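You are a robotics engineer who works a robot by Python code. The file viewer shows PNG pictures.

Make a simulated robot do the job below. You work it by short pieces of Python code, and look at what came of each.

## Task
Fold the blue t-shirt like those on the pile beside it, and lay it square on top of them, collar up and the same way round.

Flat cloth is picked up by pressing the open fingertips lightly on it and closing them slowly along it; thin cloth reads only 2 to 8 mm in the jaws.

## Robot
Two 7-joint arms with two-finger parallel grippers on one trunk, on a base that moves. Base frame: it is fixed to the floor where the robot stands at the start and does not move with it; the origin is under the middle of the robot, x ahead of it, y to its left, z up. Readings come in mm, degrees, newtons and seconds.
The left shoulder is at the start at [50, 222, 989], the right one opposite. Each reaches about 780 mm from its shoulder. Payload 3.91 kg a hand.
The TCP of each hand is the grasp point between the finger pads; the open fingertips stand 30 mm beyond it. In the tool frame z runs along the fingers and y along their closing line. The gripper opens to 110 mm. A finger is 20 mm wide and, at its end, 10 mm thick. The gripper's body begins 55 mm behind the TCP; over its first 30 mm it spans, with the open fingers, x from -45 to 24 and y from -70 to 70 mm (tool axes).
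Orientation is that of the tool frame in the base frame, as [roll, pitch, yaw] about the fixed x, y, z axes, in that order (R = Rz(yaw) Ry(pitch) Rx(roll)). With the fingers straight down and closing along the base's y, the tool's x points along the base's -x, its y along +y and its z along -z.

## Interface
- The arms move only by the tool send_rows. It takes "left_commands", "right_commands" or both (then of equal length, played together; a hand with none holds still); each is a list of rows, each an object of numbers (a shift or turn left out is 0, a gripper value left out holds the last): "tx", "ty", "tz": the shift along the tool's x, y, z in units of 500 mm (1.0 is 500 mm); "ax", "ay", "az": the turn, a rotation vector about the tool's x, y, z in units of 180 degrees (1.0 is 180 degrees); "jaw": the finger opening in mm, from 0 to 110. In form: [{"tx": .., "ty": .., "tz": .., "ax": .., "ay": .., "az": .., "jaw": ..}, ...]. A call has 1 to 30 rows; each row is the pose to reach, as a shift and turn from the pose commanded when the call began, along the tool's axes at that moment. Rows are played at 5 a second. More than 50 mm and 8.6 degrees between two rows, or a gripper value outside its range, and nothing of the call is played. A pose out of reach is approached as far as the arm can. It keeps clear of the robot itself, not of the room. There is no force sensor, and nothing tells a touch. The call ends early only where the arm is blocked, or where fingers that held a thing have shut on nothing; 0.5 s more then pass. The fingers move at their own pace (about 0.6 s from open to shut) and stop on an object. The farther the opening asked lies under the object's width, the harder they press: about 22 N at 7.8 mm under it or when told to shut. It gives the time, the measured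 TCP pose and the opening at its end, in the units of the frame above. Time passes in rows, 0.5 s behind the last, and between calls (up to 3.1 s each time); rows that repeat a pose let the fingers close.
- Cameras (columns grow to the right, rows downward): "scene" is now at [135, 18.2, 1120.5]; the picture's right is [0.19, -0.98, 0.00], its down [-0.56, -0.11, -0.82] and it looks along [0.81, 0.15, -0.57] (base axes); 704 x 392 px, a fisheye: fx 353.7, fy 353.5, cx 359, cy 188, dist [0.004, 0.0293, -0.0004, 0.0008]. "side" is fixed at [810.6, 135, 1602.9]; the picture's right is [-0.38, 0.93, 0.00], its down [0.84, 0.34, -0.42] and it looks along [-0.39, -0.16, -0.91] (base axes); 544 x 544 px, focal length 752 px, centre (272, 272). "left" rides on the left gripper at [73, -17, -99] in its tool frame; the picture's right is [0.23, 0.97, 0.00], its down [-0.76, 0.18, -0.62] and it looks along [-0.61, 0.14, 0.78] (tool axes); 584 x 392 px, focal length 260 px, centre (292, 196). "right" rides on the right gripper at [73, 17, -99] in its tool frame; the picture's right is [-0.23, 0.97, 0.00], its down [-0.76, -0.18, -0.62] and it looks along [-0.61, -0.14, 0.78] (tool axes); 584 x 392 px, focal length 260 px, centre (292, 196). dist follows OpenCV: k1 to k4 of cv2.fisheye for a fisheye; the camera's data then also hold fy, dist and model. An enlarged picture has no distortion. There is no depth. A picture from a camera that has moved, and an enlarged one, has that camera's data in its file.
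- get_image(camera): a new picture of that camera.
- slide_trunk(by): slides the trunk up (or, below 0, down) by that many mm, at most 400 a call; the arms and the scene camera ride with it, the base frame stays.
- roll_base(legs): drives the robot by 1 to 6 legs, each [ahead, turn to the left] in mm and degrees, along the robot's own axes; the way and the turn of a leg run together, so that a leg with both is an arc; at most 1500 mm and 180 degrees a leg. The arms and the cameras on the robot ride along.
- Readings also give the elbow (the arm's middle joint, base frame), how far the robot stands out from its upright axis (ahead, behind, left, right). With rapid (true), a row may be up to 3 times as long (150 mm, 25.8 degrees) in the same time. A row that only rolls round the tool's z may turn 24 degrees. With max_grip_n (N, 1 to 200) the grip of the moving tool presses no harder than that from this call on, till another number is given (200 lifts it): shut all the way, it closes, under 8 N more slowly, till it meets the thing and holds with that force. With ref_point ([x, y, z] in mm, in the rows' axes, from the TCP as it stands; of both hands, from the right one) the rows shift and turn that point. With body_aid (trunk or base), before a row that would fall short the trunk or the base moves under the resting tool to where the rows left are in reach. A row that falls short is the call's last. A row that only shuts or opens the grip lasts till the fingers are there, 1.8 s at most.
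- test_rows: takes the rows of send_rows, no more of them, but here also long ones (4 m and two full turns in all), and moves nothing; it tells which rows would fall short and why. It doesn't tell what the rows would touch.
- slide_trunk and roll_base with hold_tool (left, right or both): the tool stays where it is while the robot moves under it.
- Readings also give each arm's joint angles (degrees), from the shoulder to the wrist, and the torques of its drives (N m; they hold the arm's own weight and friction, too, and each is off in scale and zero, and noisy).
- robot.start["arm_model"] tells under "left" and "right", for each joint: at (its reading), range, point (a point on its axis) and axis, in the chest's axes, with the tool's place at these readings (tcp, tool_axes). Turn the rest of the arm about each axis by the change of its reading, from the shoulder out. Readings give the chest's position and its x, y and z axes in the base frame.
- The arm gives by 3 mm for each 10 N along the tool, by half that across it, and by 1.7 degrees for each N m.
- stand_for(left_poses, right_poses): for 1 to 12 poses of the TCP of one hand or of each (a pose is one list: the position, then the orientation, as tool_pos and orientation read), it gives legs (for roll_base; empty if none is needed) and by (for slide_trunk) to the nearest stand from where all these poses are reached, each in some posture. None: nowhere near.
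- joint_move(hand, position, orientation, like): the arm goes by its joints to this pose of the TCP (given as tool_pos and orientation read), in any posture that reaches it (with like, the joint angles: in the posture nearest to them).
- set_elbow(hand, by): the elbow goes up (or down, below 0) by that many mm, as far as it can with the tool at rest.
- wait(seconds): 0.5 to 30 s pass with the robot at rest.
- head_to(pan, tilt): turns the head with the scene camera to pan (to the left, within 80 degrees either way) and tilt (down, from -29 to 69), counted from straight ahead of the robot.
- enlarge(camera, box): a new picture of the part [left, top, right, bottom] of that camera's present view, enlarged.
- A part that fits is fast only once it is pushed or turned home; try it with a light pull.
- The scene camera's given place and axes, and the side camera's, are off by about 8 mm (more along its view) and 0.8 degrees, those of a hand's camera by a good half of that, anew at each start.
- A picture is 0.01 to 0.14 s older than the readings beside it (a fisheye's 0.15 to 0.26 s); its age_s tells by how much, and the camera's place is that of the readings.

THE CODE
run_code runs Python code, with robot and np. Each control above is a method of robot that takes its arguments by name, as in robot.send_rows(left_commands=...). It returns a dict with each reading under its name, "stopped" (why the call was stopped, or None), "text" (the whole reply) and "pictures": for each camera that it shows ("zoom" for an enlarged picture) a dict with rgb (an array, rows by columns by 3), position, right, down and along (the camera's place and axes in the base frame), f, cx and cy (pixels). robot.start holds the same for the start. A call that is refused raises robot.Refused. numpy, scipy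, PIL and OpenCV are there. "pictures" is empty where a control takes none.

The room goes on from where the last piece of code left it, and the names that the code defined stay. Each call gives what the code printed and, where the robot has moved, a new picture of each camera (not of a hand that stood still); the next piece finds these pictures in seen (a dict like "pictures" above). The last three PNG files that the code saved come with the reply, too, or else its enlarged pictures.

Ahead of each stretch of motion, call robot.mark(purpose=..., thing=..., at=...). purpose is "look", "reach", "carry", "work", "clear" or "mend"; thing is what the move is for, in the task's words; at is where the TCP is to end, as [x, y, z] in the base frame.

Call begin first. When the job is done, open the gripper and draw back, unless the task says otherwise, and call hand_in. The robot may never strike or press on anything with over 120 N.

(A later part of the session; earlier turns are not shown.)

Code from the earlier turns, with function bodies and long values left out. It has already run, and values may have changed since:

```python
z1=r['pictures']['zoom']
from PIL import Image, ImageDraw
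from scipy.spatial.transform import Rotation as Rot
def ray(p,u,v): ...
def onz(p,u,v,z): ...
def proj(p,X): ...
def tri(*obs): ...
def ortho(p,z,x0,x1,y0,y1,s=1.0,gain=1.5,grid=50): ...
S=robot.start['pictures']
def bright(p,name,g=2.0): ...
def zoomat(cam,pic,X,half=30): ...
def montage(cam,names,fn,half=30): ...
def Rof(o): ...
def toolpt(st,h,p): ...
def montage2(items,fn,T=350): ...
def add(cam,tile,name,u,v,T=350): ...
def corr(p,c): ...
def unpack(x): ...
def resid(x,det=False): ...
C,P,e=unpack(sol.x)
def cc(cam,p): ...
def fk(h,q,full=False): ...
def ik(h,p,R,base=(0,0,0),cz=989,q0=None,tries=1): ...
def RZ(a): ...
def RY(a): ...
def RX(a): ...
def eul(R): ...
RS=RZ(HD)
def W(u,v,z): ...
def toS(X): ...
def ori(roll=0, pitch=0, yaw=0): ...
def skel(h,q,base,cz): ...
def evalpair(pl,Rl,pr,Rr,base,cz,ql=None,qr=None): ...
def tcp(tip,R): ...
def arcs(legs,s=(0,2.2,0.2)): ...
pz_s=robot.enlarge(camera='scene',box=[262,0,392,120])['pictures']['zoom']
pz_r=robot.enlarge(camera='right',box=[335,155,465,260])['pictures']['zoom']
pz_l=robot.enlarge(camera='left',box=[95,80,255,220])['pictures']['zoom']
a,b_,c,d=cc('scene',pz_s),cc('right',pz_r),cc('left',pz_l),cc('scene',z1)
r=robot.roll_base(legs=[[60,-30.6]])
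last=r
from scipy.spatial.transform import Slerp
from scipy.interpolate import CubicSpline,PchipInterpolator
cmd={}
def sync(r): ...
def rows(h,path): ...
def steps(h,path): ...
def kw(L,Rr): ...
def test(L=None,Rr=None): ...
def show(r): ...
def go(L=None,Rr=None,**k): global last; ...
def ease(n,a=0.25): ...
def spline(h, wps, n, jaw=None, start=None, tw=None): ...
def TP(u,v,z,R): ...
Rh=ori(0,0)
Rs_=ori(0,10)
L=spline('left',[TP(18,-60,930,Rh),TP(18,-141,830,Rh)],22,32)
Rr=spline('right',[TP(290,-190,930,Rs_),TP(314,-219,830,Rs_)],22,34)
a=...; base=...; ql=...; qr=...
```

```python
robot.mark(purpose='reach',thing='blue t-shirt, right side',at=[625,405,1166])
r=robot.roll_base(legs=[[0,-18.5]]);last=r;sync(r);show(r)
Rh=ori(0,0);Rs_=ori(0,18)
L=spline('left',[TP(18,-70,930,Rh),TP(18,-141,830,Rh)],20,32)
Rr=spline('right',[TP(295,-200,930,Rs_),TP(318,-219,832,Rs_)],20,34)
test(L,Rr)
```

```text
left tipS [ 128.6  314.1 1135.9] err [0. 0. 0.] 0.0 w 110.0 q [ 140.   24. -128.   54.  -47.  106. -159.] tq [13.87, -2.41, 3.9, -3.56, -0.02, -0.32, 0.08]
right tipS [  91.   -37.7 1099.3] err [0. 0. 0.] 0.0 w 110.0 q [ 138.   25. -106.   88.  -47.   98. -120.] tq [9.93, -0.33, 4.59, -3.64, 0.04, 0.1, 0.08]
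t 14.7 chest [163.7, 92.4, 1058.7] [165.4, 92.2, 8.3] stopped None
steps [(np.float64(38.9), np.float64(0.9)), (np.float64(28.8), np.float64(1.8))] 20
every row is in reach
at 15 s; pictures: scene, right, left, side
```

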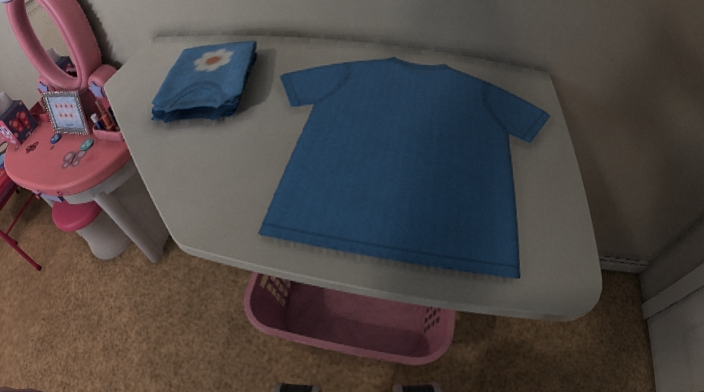

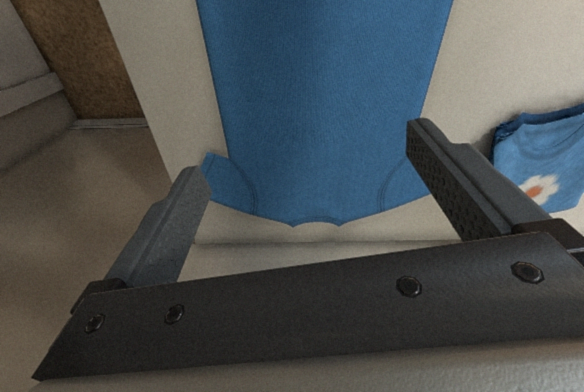

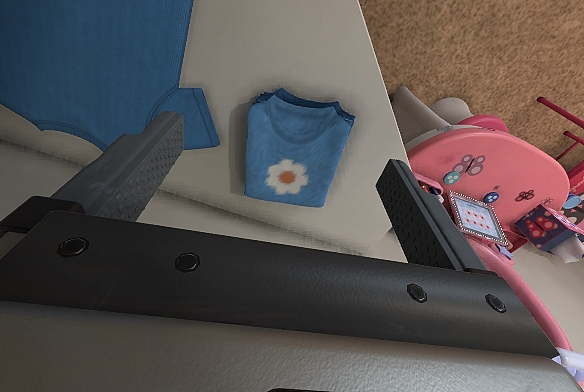

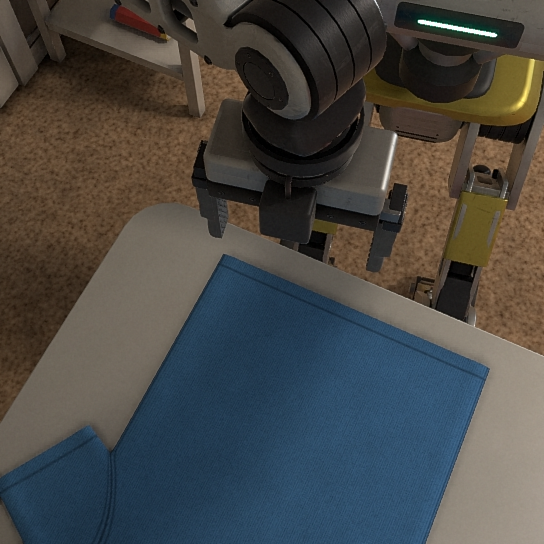

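```python
S4=dict(seen)
pz_top=robot.enlarge(camera='left',box=[225,75,375,220])['pictures']['zoom']
robot.mark(purpose='reach',thing='blue t-shirt, right sleeve and hem corner',at=[float(x) for x in Rr[-1][0]])
r=go(L,Rr)
ortho(cc('left',pz_top),833,640,960,330,650,2.5,1.2,grid=20).save('a.png')
```

```text
left tipS [  18.5 -141.8  829.9] err [ 0.4 -0.9 -0.1] 0.3 w 32.0 q [ 113.  -23. -110.   80.  -62.   67.  -98.] tq [11.82, 3.51, 5.59, -2.56, -0.03, -0.36, 0.15]
right tipS [ 318.  -219.2  832.2] err [ 0.1 -0.2  0.3] 0.3 w 33.9 q [ 110.   45. -126.   81.  -85.   59. -134.] tq [13.13, -1.45, 5.55, -1.46, -0.23, -0.18, 0.07]
t 19.7 chest [163.6, 92.3, 1058.1] [165.4, 92.2, 8.3] stopped None
at 20 s; pictures: scene, right, left, side, a.png
```

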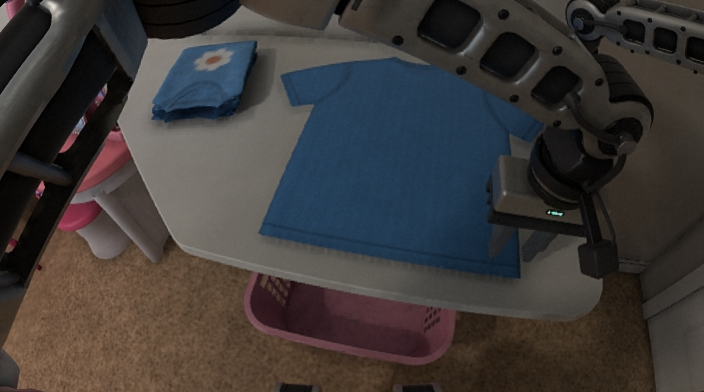

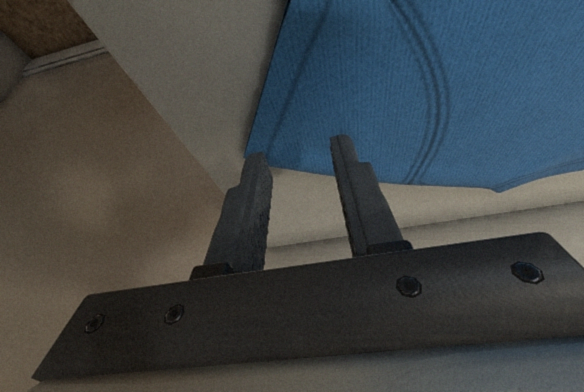

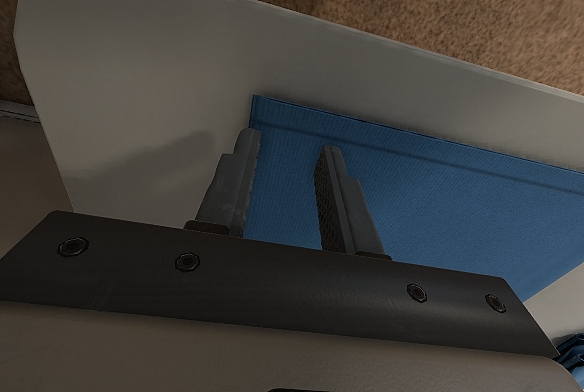

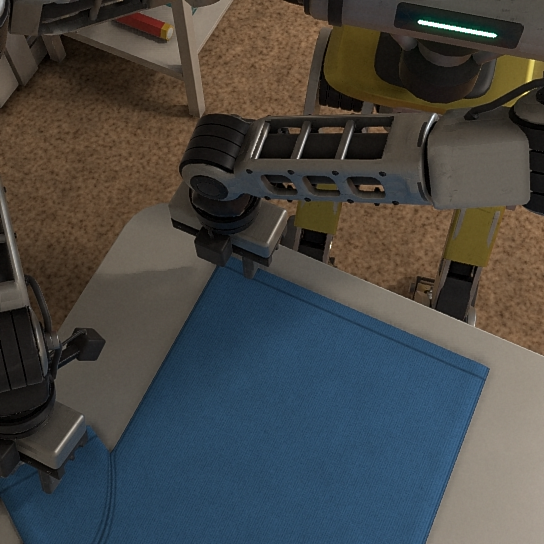

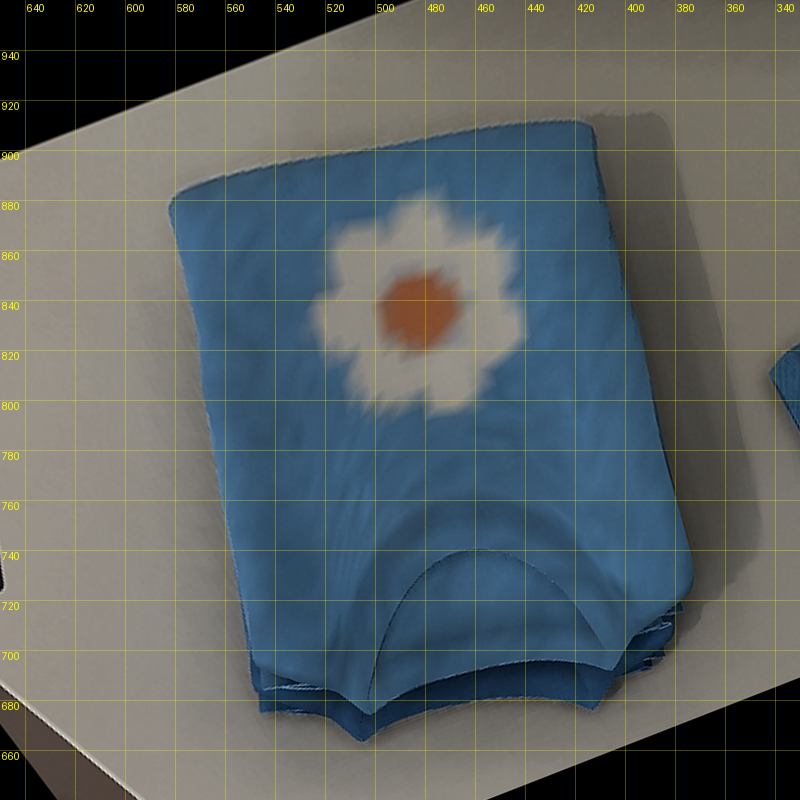

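```python
zl=robot.enlarge(camera='left',box=[215,75,365,175])['pictures']['zoom']
zr=robot.enlarge(camera='right',box=[220,100,370,200])['pictures']['zoom']
l_=cc('left',zl);r_=cc('right',zr)
print(proj(l_,P['hemR']),proj(r_,P['slvRup']))
def mark_tips(p,h,r,fn,pts=()):
    im=Image.fromarray(np.clip(p['rgb']*1.6,0,255).astype(np.uint8));d=ImageDraw.Draw(im);w=r[h+'_width']/2+0.9
    for x in(-9.6,9.6):
        for s in(1,-1):
            u,v=proj(p,toolpt(r,h,[x,s*w,30]))[0];d.ellipse([u-2,v-2,u+2,v+2],fill=(255,0,0))
    for X in pts:
        u,v=proj(p,X)[0];d.ellipse([u-2,v-2,u+2,v+2],fill=(0,255,0))
    im.save(fn)
mark_tips(l_,'left',last,'a.png',[P['hemR']]);mark_tips(r_,'right',last,'b.png',[P['slvRup']])
```

```text
[[155.55356632  74.80987032]] [[ 92.740377 216.242036]]
at 20 s; pictures: a.png, b.png
```

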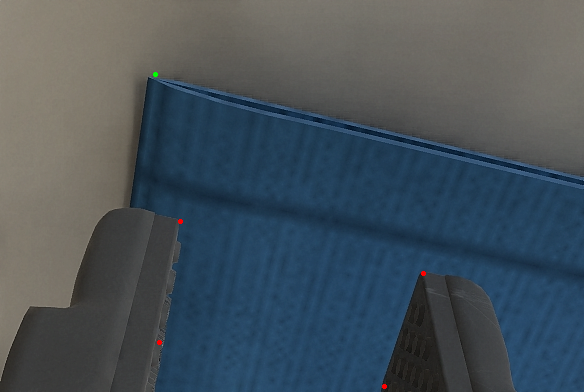

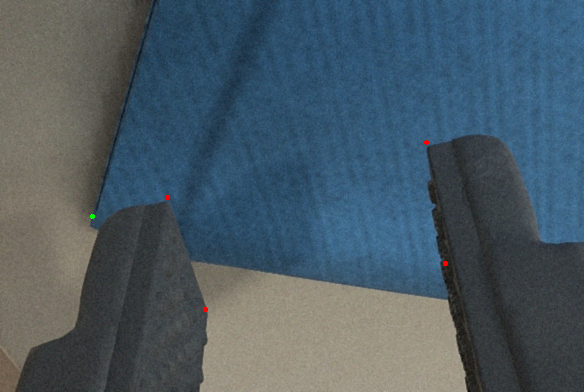

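```python
L=spline('left',[TP(18,-141,799.5,Rh)],5);Rr=spline('right',[TP(318,-219,802.5,Rs_)],5)
robot.mark(purpose='reach',thing='blue t-shirt, right sleeve and hem corner',at=[float(x) for x in Rr[-1][0]])
r=go(L,Rr)
```

```text
left tipS [  18.1 -141.8  802.5] err [ 0.  -0.9  3. ] 0.4 w 32.0 q [ 104.  -22. -109.   80.  -71.   69.  -95.] tq [9.45, 1.48, 3.62, -2.37, -0.18, -0.27, 0.15]
right tipS [ 318.2 -219.6  805.3] err [ 0.2 -0.6  2.8] 0.2 w 33.9 q [ 105.   45. -122.   81.  -90.   58. -133.] tq [10.61, -2.13, 4.68, -1.24, -0.03, -0.25, 0.11]
t 21.0 chest [163.0, 92.4, 1059.1] [165.4, 92.2, 8.3] stopped None
at 21 s; pictures: scene, right, left, side
```

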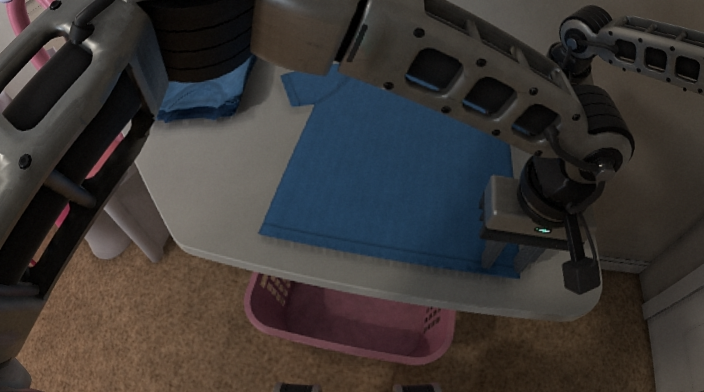

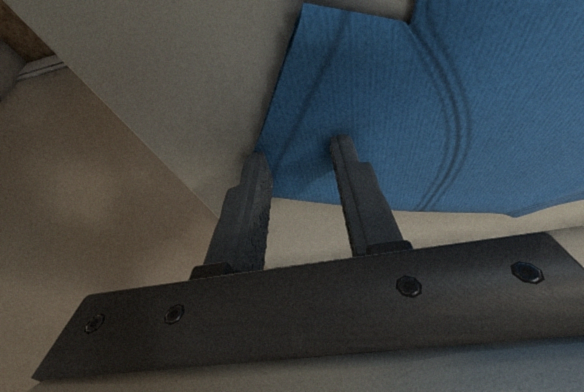

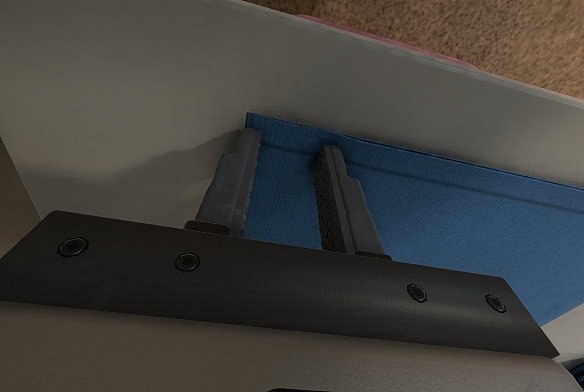

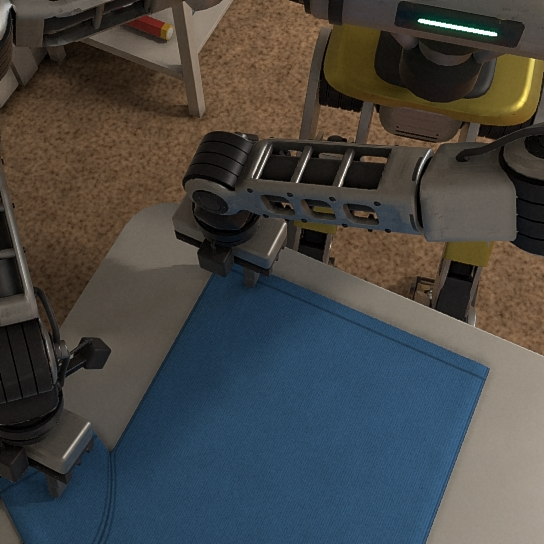

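```python
def pinch(u,v,z,R,w,d,n=7,dz=0.8):
    # d: unit direction (u,v) toward the finger that stays
    out=[]
    for i in range(1,n+1):
        j=w*(1-i/n);sh=(w-max(j,5))/2
        out.append(TP(u+d[0]*sh,v+d[1]*sh,z+dz,R)+(j,))
    return out+[out[-1]]*2
L=pinch(18,-141,799.5,Rh,32,(0,1));Rr=pinch(318,-219,802.5,Rs_,34,(0,1))
robot.mark(purpose='reach',thing='blue t-shirt, right sleeve and hem corner',at=[float(x) for x in Rr[-1][0]])
r=go(L,Rr)
zl=robot.enlarge(camera='left',box=[215,75,365,185])['pictures']['zoom']
zr=robot.enlarge(camera='right',box=[220,80,390,210])['pictures']['zoom']
```

```text
left tipS [  18.8 -128.4  802.8] err [ 0.8 -0.8  2.5] 0.5 w 4.1 q [ 105.  -20. -109.   83.  -72.   68.  -95.] tq [10.91, 2.03, 4.3, -1.42, -0.1, -0.17, 0.12]
right tipS [ 318.3 -205.1  805.5] err [ 0.3 -0.6  2.2] 0.1 w 3.1 q [ 104.   44. -122.   80.  -90.   58. -131.] tq [11.7, -1.54, 4.82, -0.85, 0.1, -0.14, 0.05]
t 23.4 chest [163.3, 92.2, 1058.8] [165.4, 92.2, 8.3] stopped None
at 23 s; pictures: scene, right, left, side, 096_zoom.png, 097_zoom.png
```

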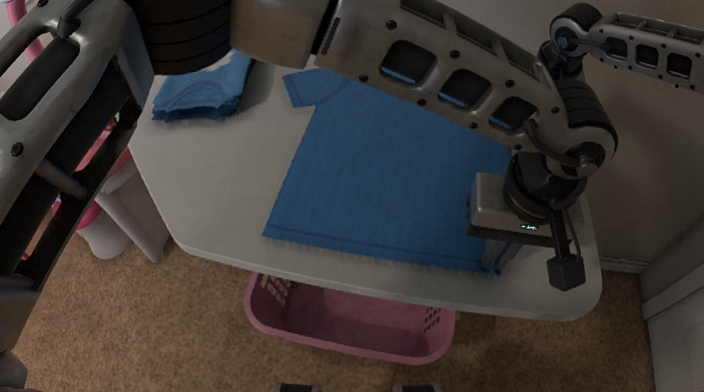

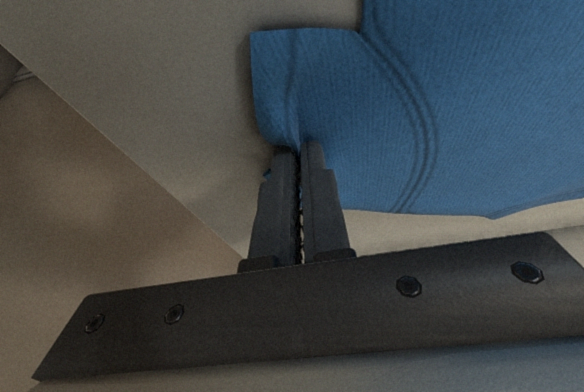

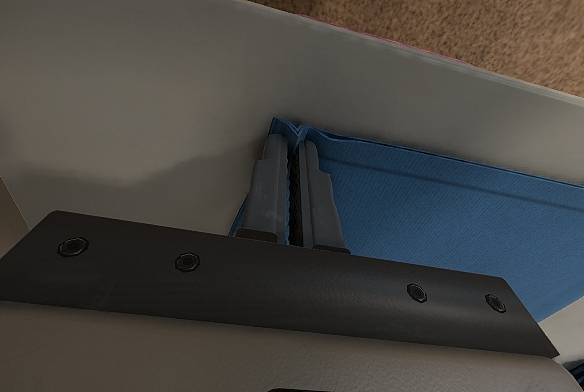

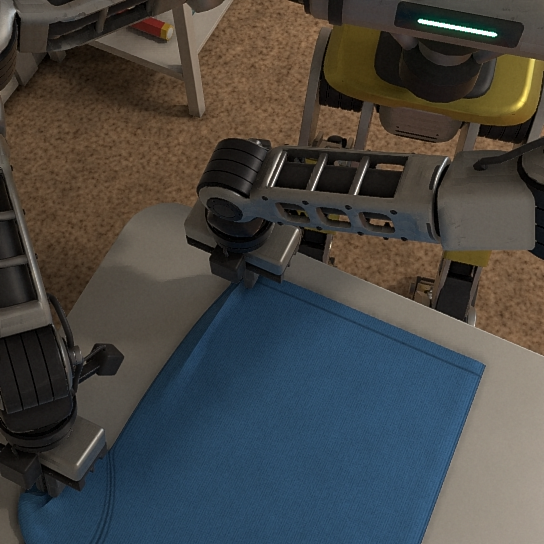

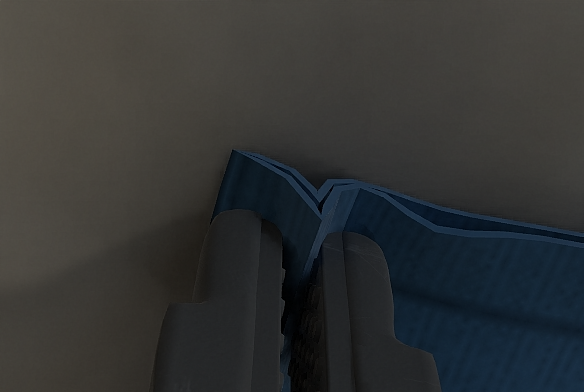

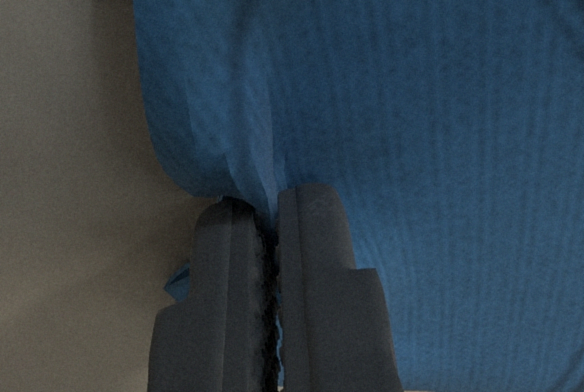

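```python
def orthoS(p,z,u0,u1,v0,v1,s=1.6,gain=1.5,grid=50):
    q=dict(p);q['position']=toS(p['position'])
    for k in('right','down','along'):q[k]=RS.T@p[k]
    return ortho(q,z,u0,u1,v0,v1,s,gain,grid)
def Sz(cam,p,u,v,z):return toS(onz(cc(cam,p),u,v,z)).round(1)
print(Sz('side',seen['side'],484.5,366,803),Sz('side',S['side'],489,368,803),Sz('scene',seen['scene'],283,75,803),Sz('scene',S4['scene'],281,75,803))
def foldpath(u,v0,v1,z0,z1,h,roll,pitch,n):
    out=[]
    for s in ease(n,0.2):
        th=np.pi*s;R=ori(roll*min(1,s*1.15),pitch)
        out.append(TP(u,v0+(v1-v0)*(1-np.cos(th))/2,z0+(z1-z0)*s+h*np.sin(th),R)+(0,))
    return out
L=foldpath(18,-127.5,-60,803,818,24,42,0,16);Rr=foldpath(318,-204.5,19,806,824,80,27,18,16)
test(L,Rr)
```

```text
[-7.000e-01  1.599e+02  8.030e+02] [-6.000e-01  1.651e+02  8.030e+02] [341.5 256.5 803. ] [340.3 260.5 803. ]
steps [(np.float64(9.7), np.float64(3.6)), (np.float64(27.5), np.float64(2.3))] 16
every row is in reach
at 23 s; pictures: scene, side
```

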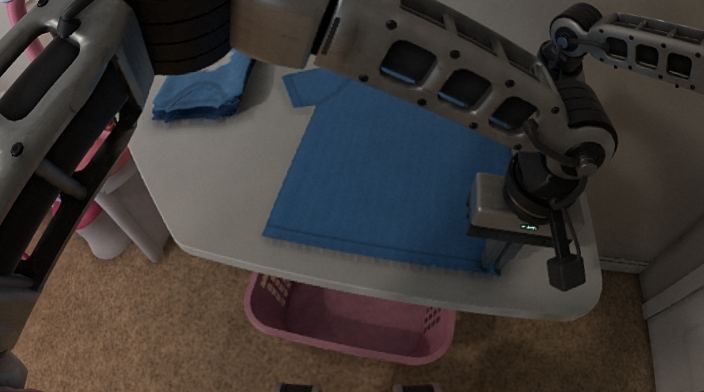

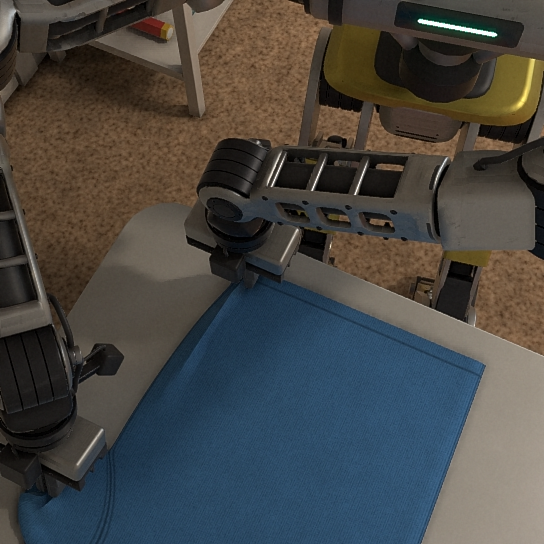

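```python
L=foldpath(18,-127.5,-61,803,818,24,42,0,16);Rr=foldpath(318,-204.5,16,806,824,80,27,18,16)
robot.mark(purpose='work',thing='blue t-shirt, fold the right side in',at=[float(x) for x in Rr[-1][0]])
r=go(L,Rr)
orthoS(cc('side',seen['side']),808,-60,400,-280,280).save('a.png')
```

```text
left tipS [ 18.3 -61.4 818.4] err [ 0.3 -0.4  0.4] 0.1 w 3.9 q [  91.   23. -107.  113.  -83.   33. -109.] tq [12.33, 0.01, 6.39, 0.45, 0.1, -0.83, 0.12]
right tipS [317.5  16.3 824. ] err [-0.6  0.3 -0. ] 0.3 w 2.9 q [  90.  -17. -124.   20.  -89.   86. -135.] tq [15.9, 0.6, 1.3, -2.61, -0.6, 0.08, 0.08]
t 26.9 chest [163.7, 92.2, 1062.0] [165.4, 92.2, 8.3] stopped None
at 27 s; pictures: scene, right, left, side, a.png
```

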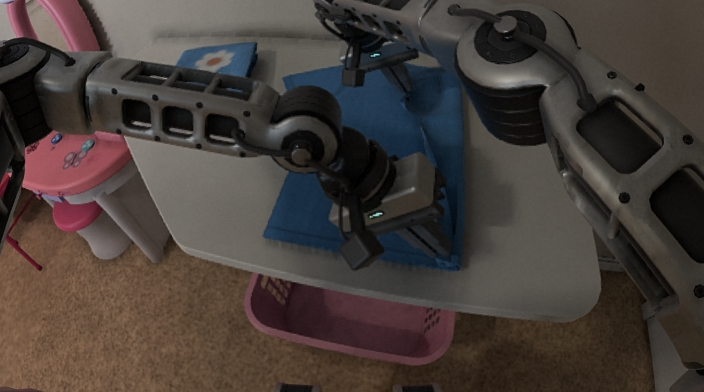

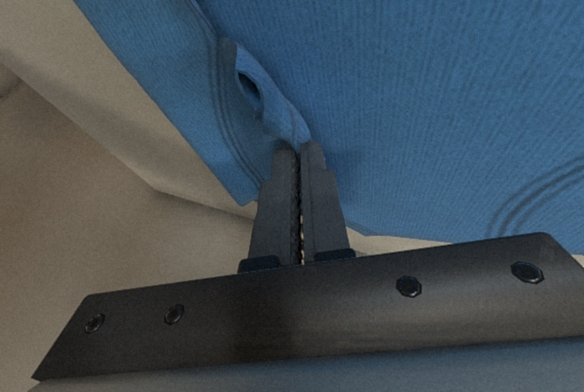

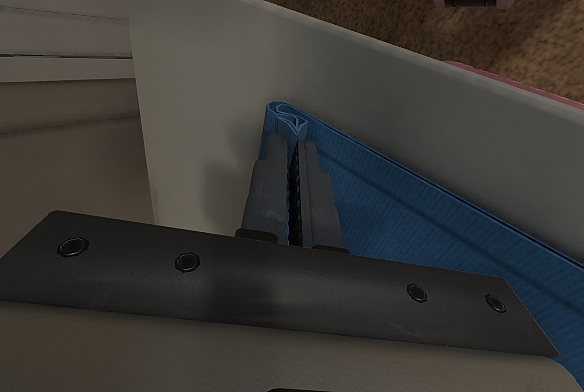

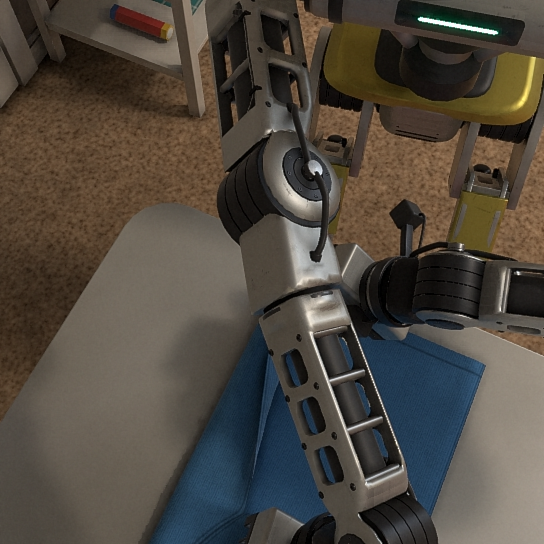

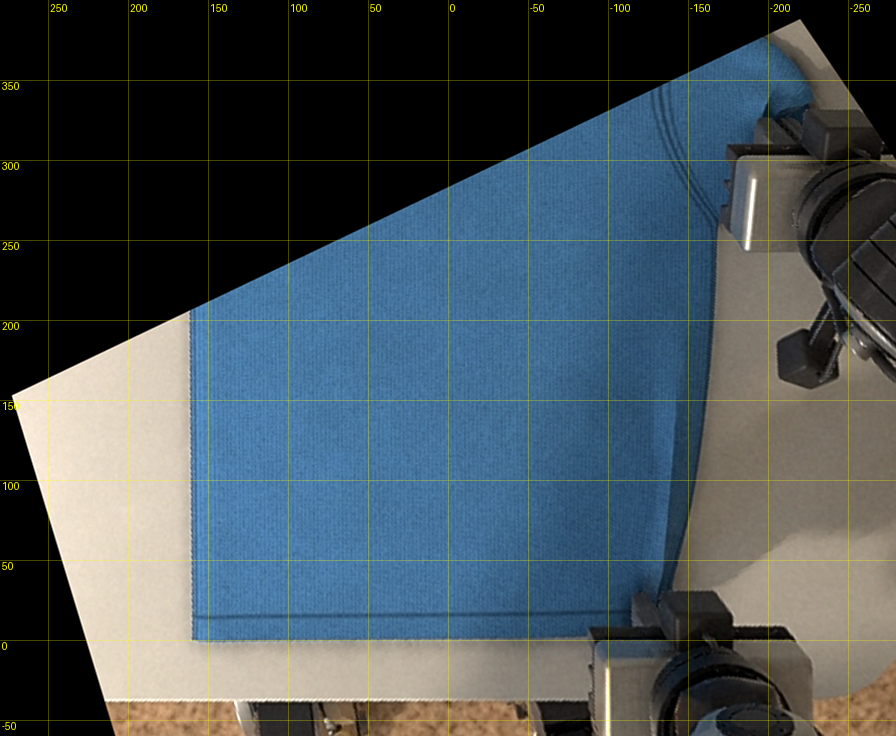

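```python
def zz(cam,box):return robot.enlarge(camera=cam,box=box)['pictures']['zoom']
def save(p,fn,g=None):
    a=p['rgb'].astype(float);a=(np.clip(a/np.percentile(a,99.5),0,1)**0.75*255).astype(np.uint8);Image.fromarray(a).save(fn)
orthoS(cc('scene',zz('scene',[250,40,520,290])),806,-60,480,-200,280,1.6,1.8).save('a.png')
save(zz('left',[235,80,355,170]),'b.png');save(zz('right',[170,10,390,220]),'c.png')
print(Sz('side',seen['side'],148,544,806),Sz('side',seen['side'],256,322,806))
```

```text
[324.2 -85.5 806. ] [ 62.8 -92.3 806. ]
at 27 s; pictures: a.png, b.png, c.png
```

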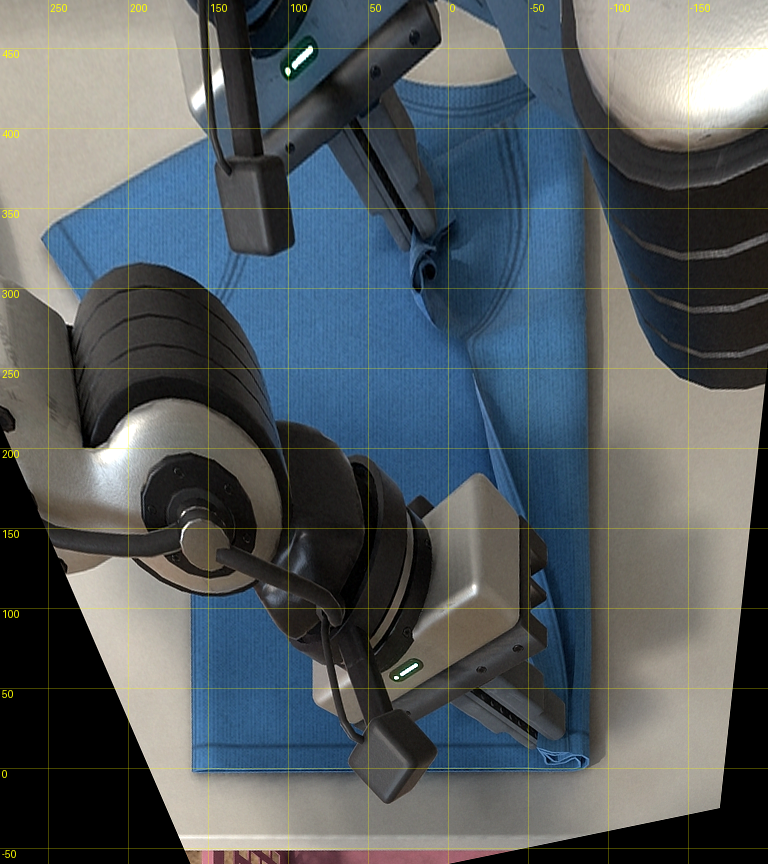

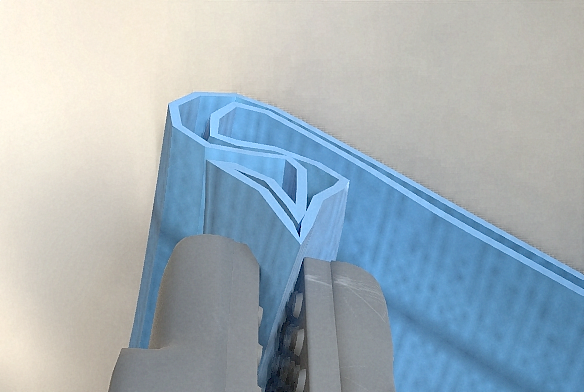

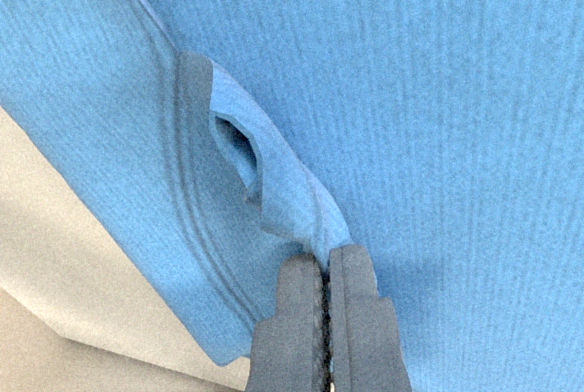

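```python
def release(u,v,z,roll,pitch,w,s,dv,roll2,z2,up,n1=7,n2=6):
    R=ori(roll,pitch);y=RS.T@R[:,1];y=y if y[2]>0 else -y
    tip=np.array([u,v,z])+y*(w-4)/2
    a=TP(*tip,R);R2=ori(roll2,pitch)
    path=[a+(w,)]*2
    path+=spline(None,[TP(u,v+s*dv,z2,R2),up],n1+n2,w,start=a,tw=[0,.55,1])
    return path
L=release(18,-61,818,42,0,18,1,62,30,822,TP(30,60,930,ori(10,5)))
Rr=release(318,16,824,27,18,18,1,70,8,824,TP(260,70,930,ori(0,22)))
test(L,Rr)
```

```text
steps [(np.float64(30.4), np.float64(4.5)), (np.float64(31.5), np.float64(3.4))] 15
right hand would fall short: row 6, 7, 8 (row 6: the arm is stretched; short by 16.0 mm and 3.0 degrees; another posture of the arm reaches the last pose; with body_aid the robot looks for a place from which the rows are in reach)
at 27 s; pictures: scene, side
```

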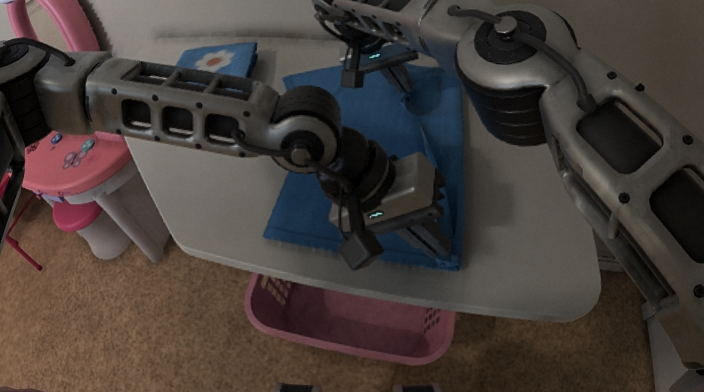

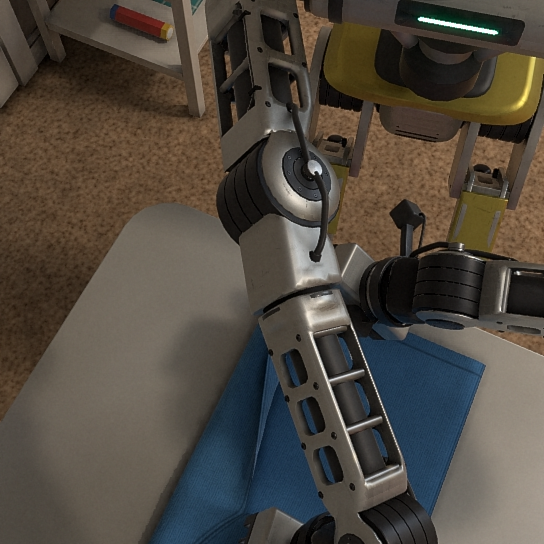

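```python
def release(u,v,z,roll,pitch,w,mid,up,n=14,tm=.5):
    R=ori(roll,pitch);y=RS.T@R[:,1];y=y if y[2]>0 else -y
    tip=np.array([u,v,z])+y*(w-4)/2
    a=TP(*tip,R)
    return [a+(w,)]*2+spline(None,[mid,up],n,w,start=a,tw=[0,tm,1])
L=release(18,-61,818,42,0,18,TP(18,2,822,ori(30,0)),TP(70,170,940,ori(0,5)),15)
Rr=release(318,16,824,27,18,18,TP(306,80,825,ori(4,29)),TP(190,20,940,ori(0,20)),15)
test(L,Rr)
```

```text
steps [(np.float64(40.6), np.float64(5.1)), (np.float64(37.3), np.float64(4.3))] 17
every row is in reach
at 27 s; pictures: scene, side
```

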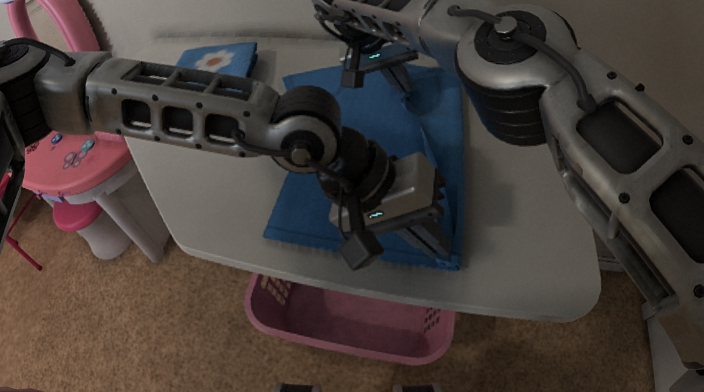

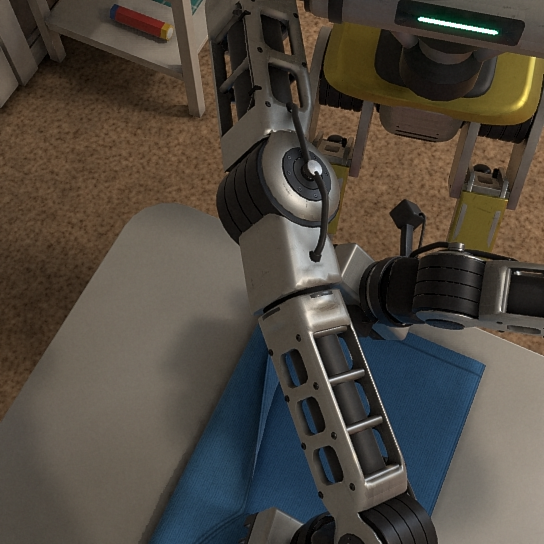

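```python
robot.mark(purpose='clear',thing='blue t-shirt, right side',at=[float(x) for x in Rr[-1][0]])
r=go(L,Rr)
orthoS(cc('scene',zz('scene',[250,40,520,290])),806,-60,480,-200,280,1.6,1.8).save('a.png')
```

```text
left tipS [ 70.1 169.9 940.1] err [0.  0.1 0.1] 0.3 w 17.9 q [ 121.   35. -108.  109.  -70.   80. -123.] tq [12.67, -1.76, 5.31, -2.62, -0.18, -0.2, 0.16]
right tipS [190.1  19.5 939.8] err [ 0.  -0.5 -0.2] 0.2 w 17.9 q [ 117.   19. -108.   94.  -85.   78.  -96.] tq [12.29, 0.13, 5.55, -2.6, -0.23, 0.07, -0.03]
t 31.0 chest [163.8, 92.2, 1058.3] [165.4, 92.2, 8.3] stopped None
at 31 s; pictures: scene, right, left, side, a.png
```

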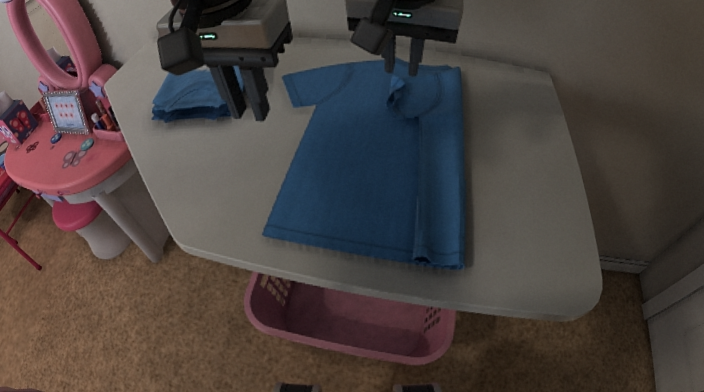

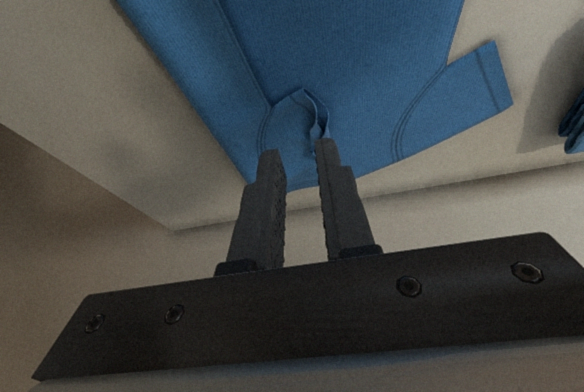

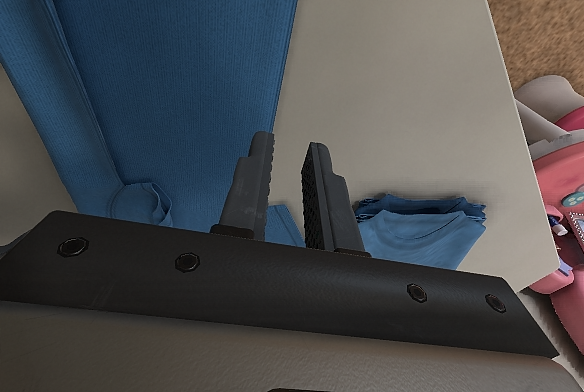

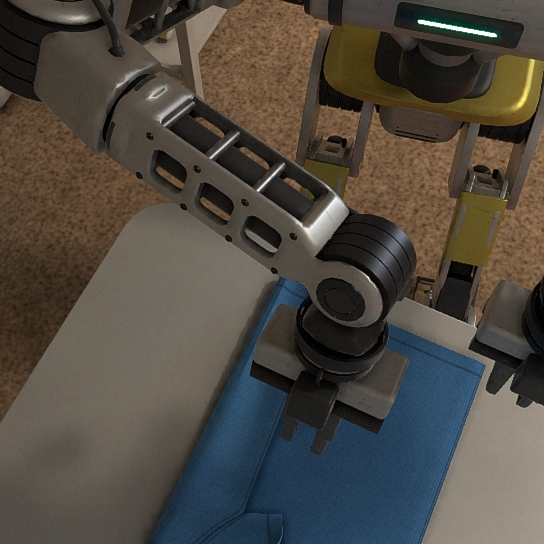

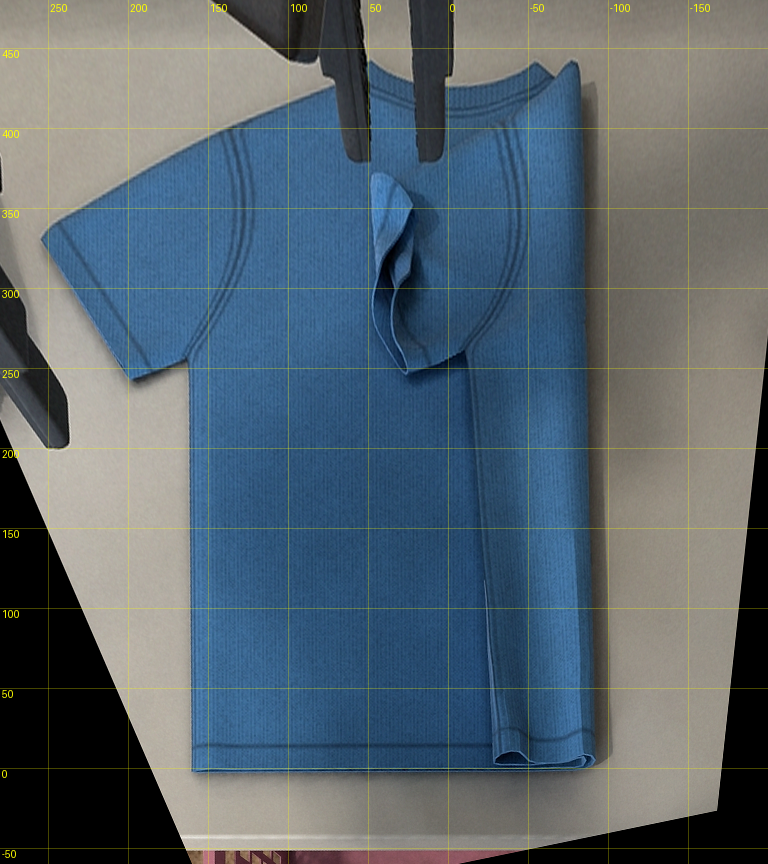

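```python
za=zz('scene',[365,55,445,125]);save(za,'a.png')
zb=zz('left',[100,165,200,235]);save(zb,'b.png')
zc=zz('scene',[400,225,480,285]);save(zc,'c.png')
```

```text
at 31 s; pictures: a.png, b.png, c.png
```

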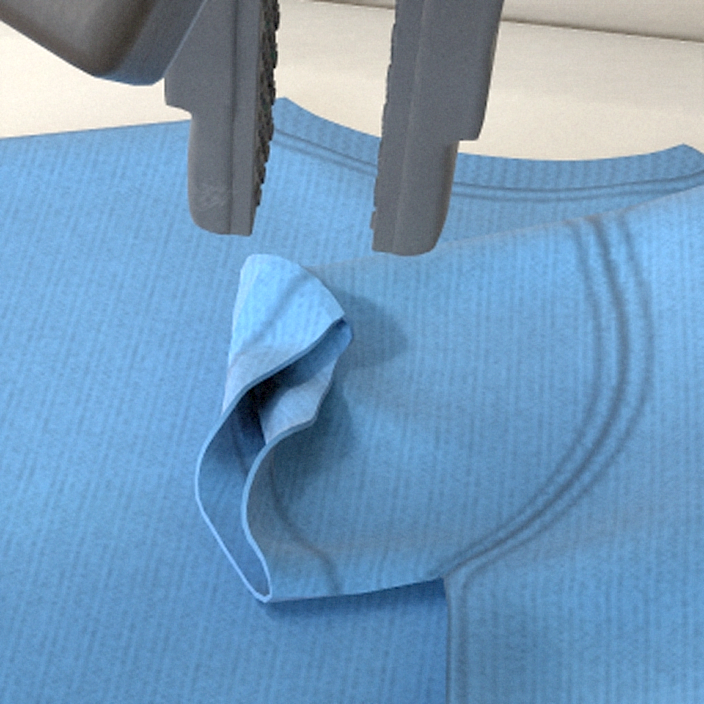

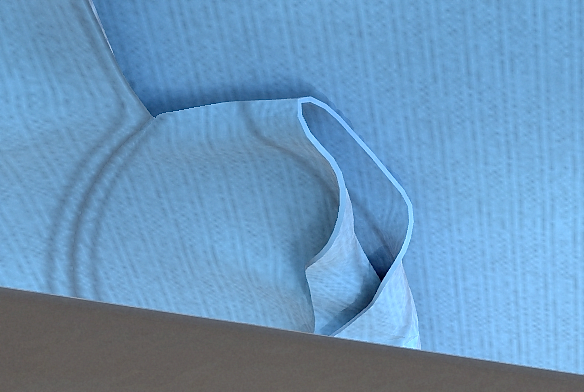

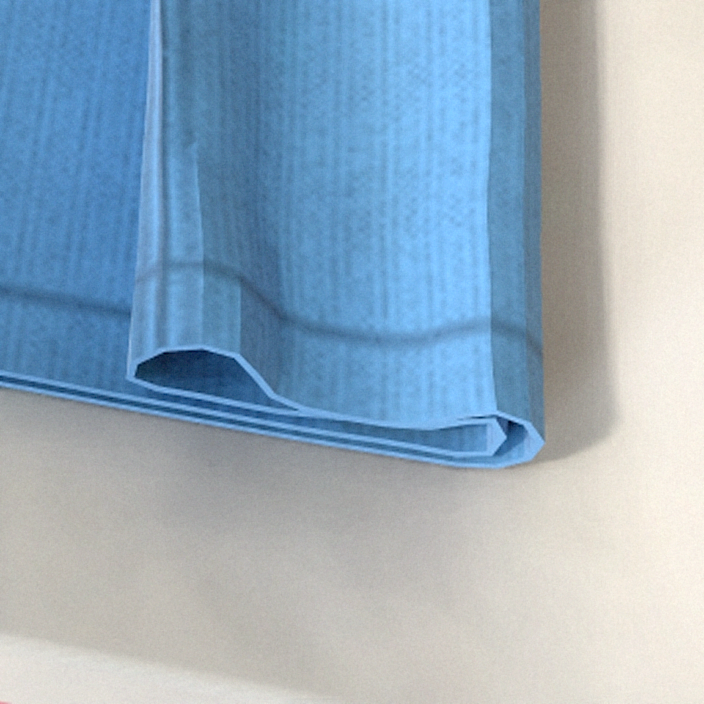

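```python
zd=zz('right',[265,80,345,170]);save(zd,'a.png')
A,B=cc('scene',za),cc('left',zb)
for nm,o in dict(low=((A,267,600),(B,303,100)),pit=((A,443,578),(B,155,118)),inner=((A,312,424),(B,308,267)),bulge=((A,197,485),(B,411,215))).items():
    X,res=tri(*o);print(nm,toS(X).round(1),res)
for z in(815,825,835):print(z,Sz('scene',za,347,322,z),Sz('scene',za,250,256,z))
```

```text
low [241.7  25.1 810.3] [0.4 0.4]
pit [258.3 -10.7 808.4] [0.2 0.2]
inner [291.7  22.8 818.3] [0. 0.]
bulge [276.1  45.6 809.8] [0.2 0.2]
815 [335.3  19.9 815. ] [356.6  45.6 815. ]
825 [320.9  19.3 825. ] [341.7  44.3 825. ]
835 [306.6  18.6 835. ] [326.7  42.9 835. ]
at 31 s; pictures: a.png
```

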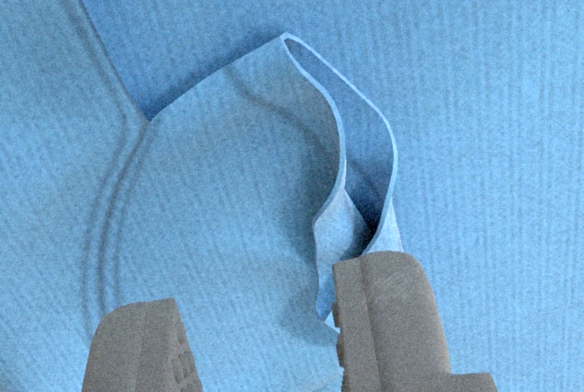

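```python
Rb=ori(-6,30)
Rr=spline('right',[TP(325,-18,845,Rb),TP(332,-6,818.5,Rb),TP(332,62,818,Rb),TP(310,76,850,Rb),TP(170,40,940,ori(0,15))],24,18,tw=[0,.24,.36,.66,.76,1])
test(None,Rr)
t=robot.test_rows(**kw(None,Rr))['text']
if 'every row' in t:
    robot.mark(purpose='mend',thing='blue t-shirt, curled right cuff',at=[float(x) for x in TP(332,62,818,Rb)[0]])
    r=go(None,Rr)
    save(zz('scene',[345,45,465,135]),'a.png')
```

```text
steps [(np.float64(33.2), np.float64(3.6))] 24
every row is in reach
left tipS [ 69.8 169.8 939.6] err [-0.3 -0.2 -0.4] 0.1 w 17.9 q [ 121.   35. -108.  109.  -70.   80. -123.] tq [13.11, -1.64, 5.67, -2.56, -0.16, -0.25, 0.2]
right tipS [170.2  39.7 940.2] err [ 0.2 -0.4  0.2] 0.1 w 17.9 q [ 115.   16. -104.   91.  -81.   82.  -96.] tq [12.41, 0.47, 5.6, -2.3, -0.2, 0.0, -0.01]
t 36.3 chest [163.7, 92.2, 1059.1] [165.4, 92.2, 8.3] stopped None
at 36 s; pictures: scene, right, side, a.png
```

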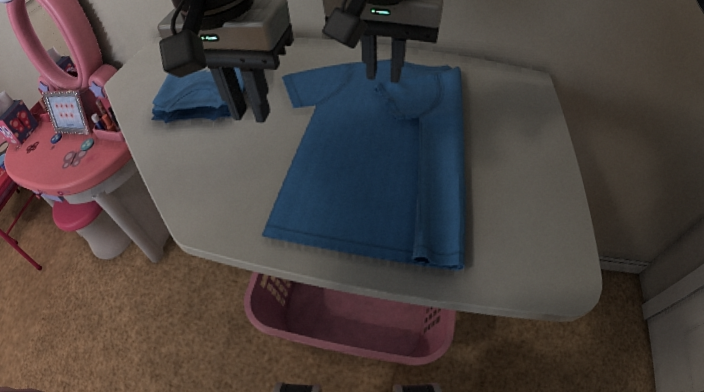

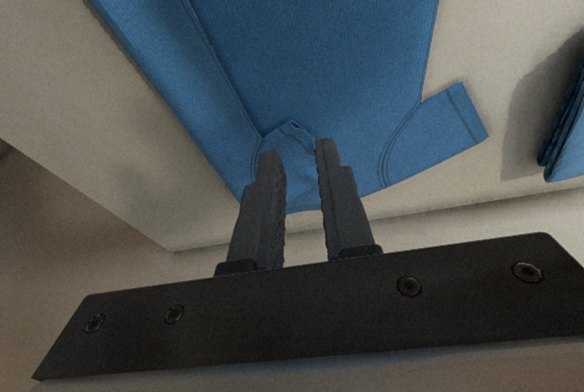

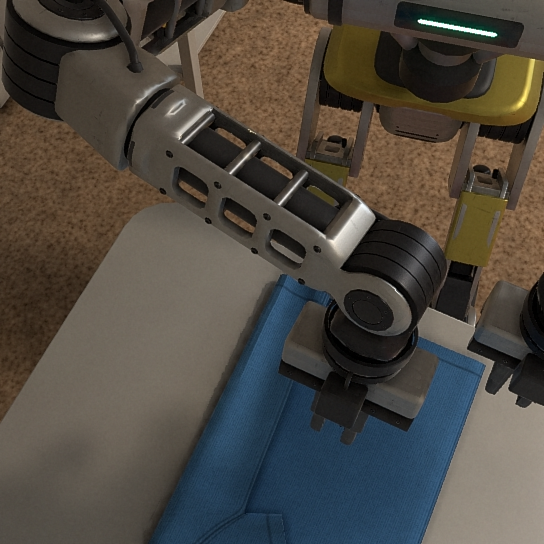

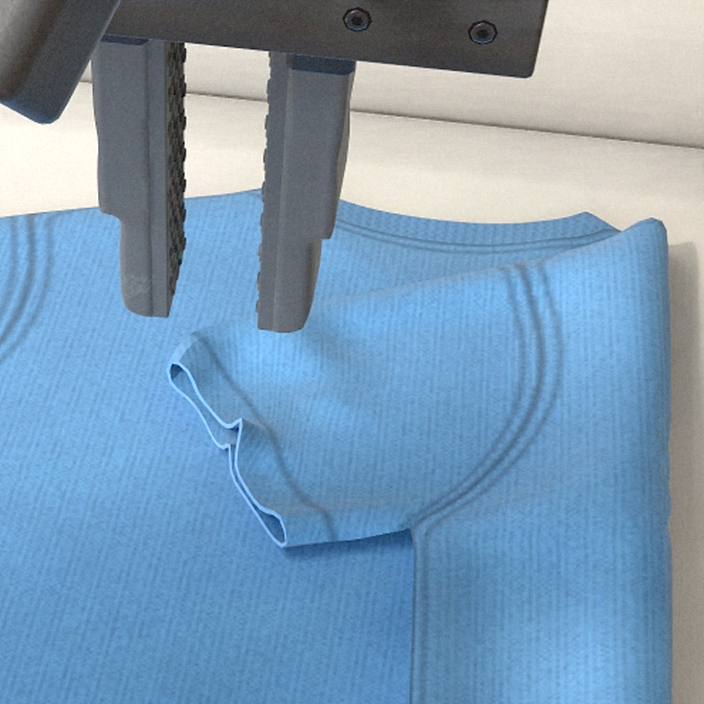

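```python
zs=zz('scene',[250,40,520,290]);orthoS(cc('scene',zs),805,-60,480,-200,280,1.8,1.8,grid=20).save('a.png')
for hd in(-3.3,-7,-11):
  for ps,rs in((18,27),(24,32)):
    base=(163.7,92.2,hd);qr=[125,-5,-108,95,-57,62,-81];ql=[116,37,-124,93,-86,59,-127];out=[]
    for f,(vh,zh,vs,zs_) in zip((0,.5,1),((136,800,215,800),(84,835,84,900),(52,817,-25,822))):
        A=TP(18,vh,zh,ori(-42*f,0));B=TP(318,vs,zs_,ori(-rs*f,ps))
        a=evalpair(*B,*A,base,1058.7,ql,qr);ql,qr=a[:2];out.append((float(a[2]),float(a[3]),a[4],int(qr[1]),int(ql[1]),int(ql[3])))
    print(hd,ps,rs,out)
```

```text
-3.3 18 27 [(0.0, 0.0, 176, -19, 30, 65), (0.0, 0.0, 186, 5, 6, 54), (19.1, 0.0, 114, 25, -19, 22)]
-3.3 24 32 [(0.0, 0.0, 175, -19, 33, 73), (0.0, 0.0, 179, 5, 8, 63), (13.0, 0.0, 102, 25, -19, 26)]
-7 18 27 [(0.0, 0.0, 182, -19, 36, 70), (0.0, 0.0, 195, 6, 11, 61), (4.3, 0.0, 113, 26, -19, 16)]
-7 24 32 [(0.0, 0.0, 179, -19, 39, 77), (0.0, 0.0, 185, 6, 13, 69), (0.0, 0.0, 121, 26, -19, 25)]
-11 18 27 [(0.0, 15.1, 204, -19, 43, 75), (0.0, 0.0, 203, 1, 19, 67), (0.0, 0.0, 149, 20, -12, 31)]
-11 24 32 [(0.0, 15.1, 199, -19, 45, 82), (0.0, 0.0, 191, 1, 20, 74), (0.0, 0.0, 144, 20, -11, 39)]
at 36 s; pictures: a.png
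```

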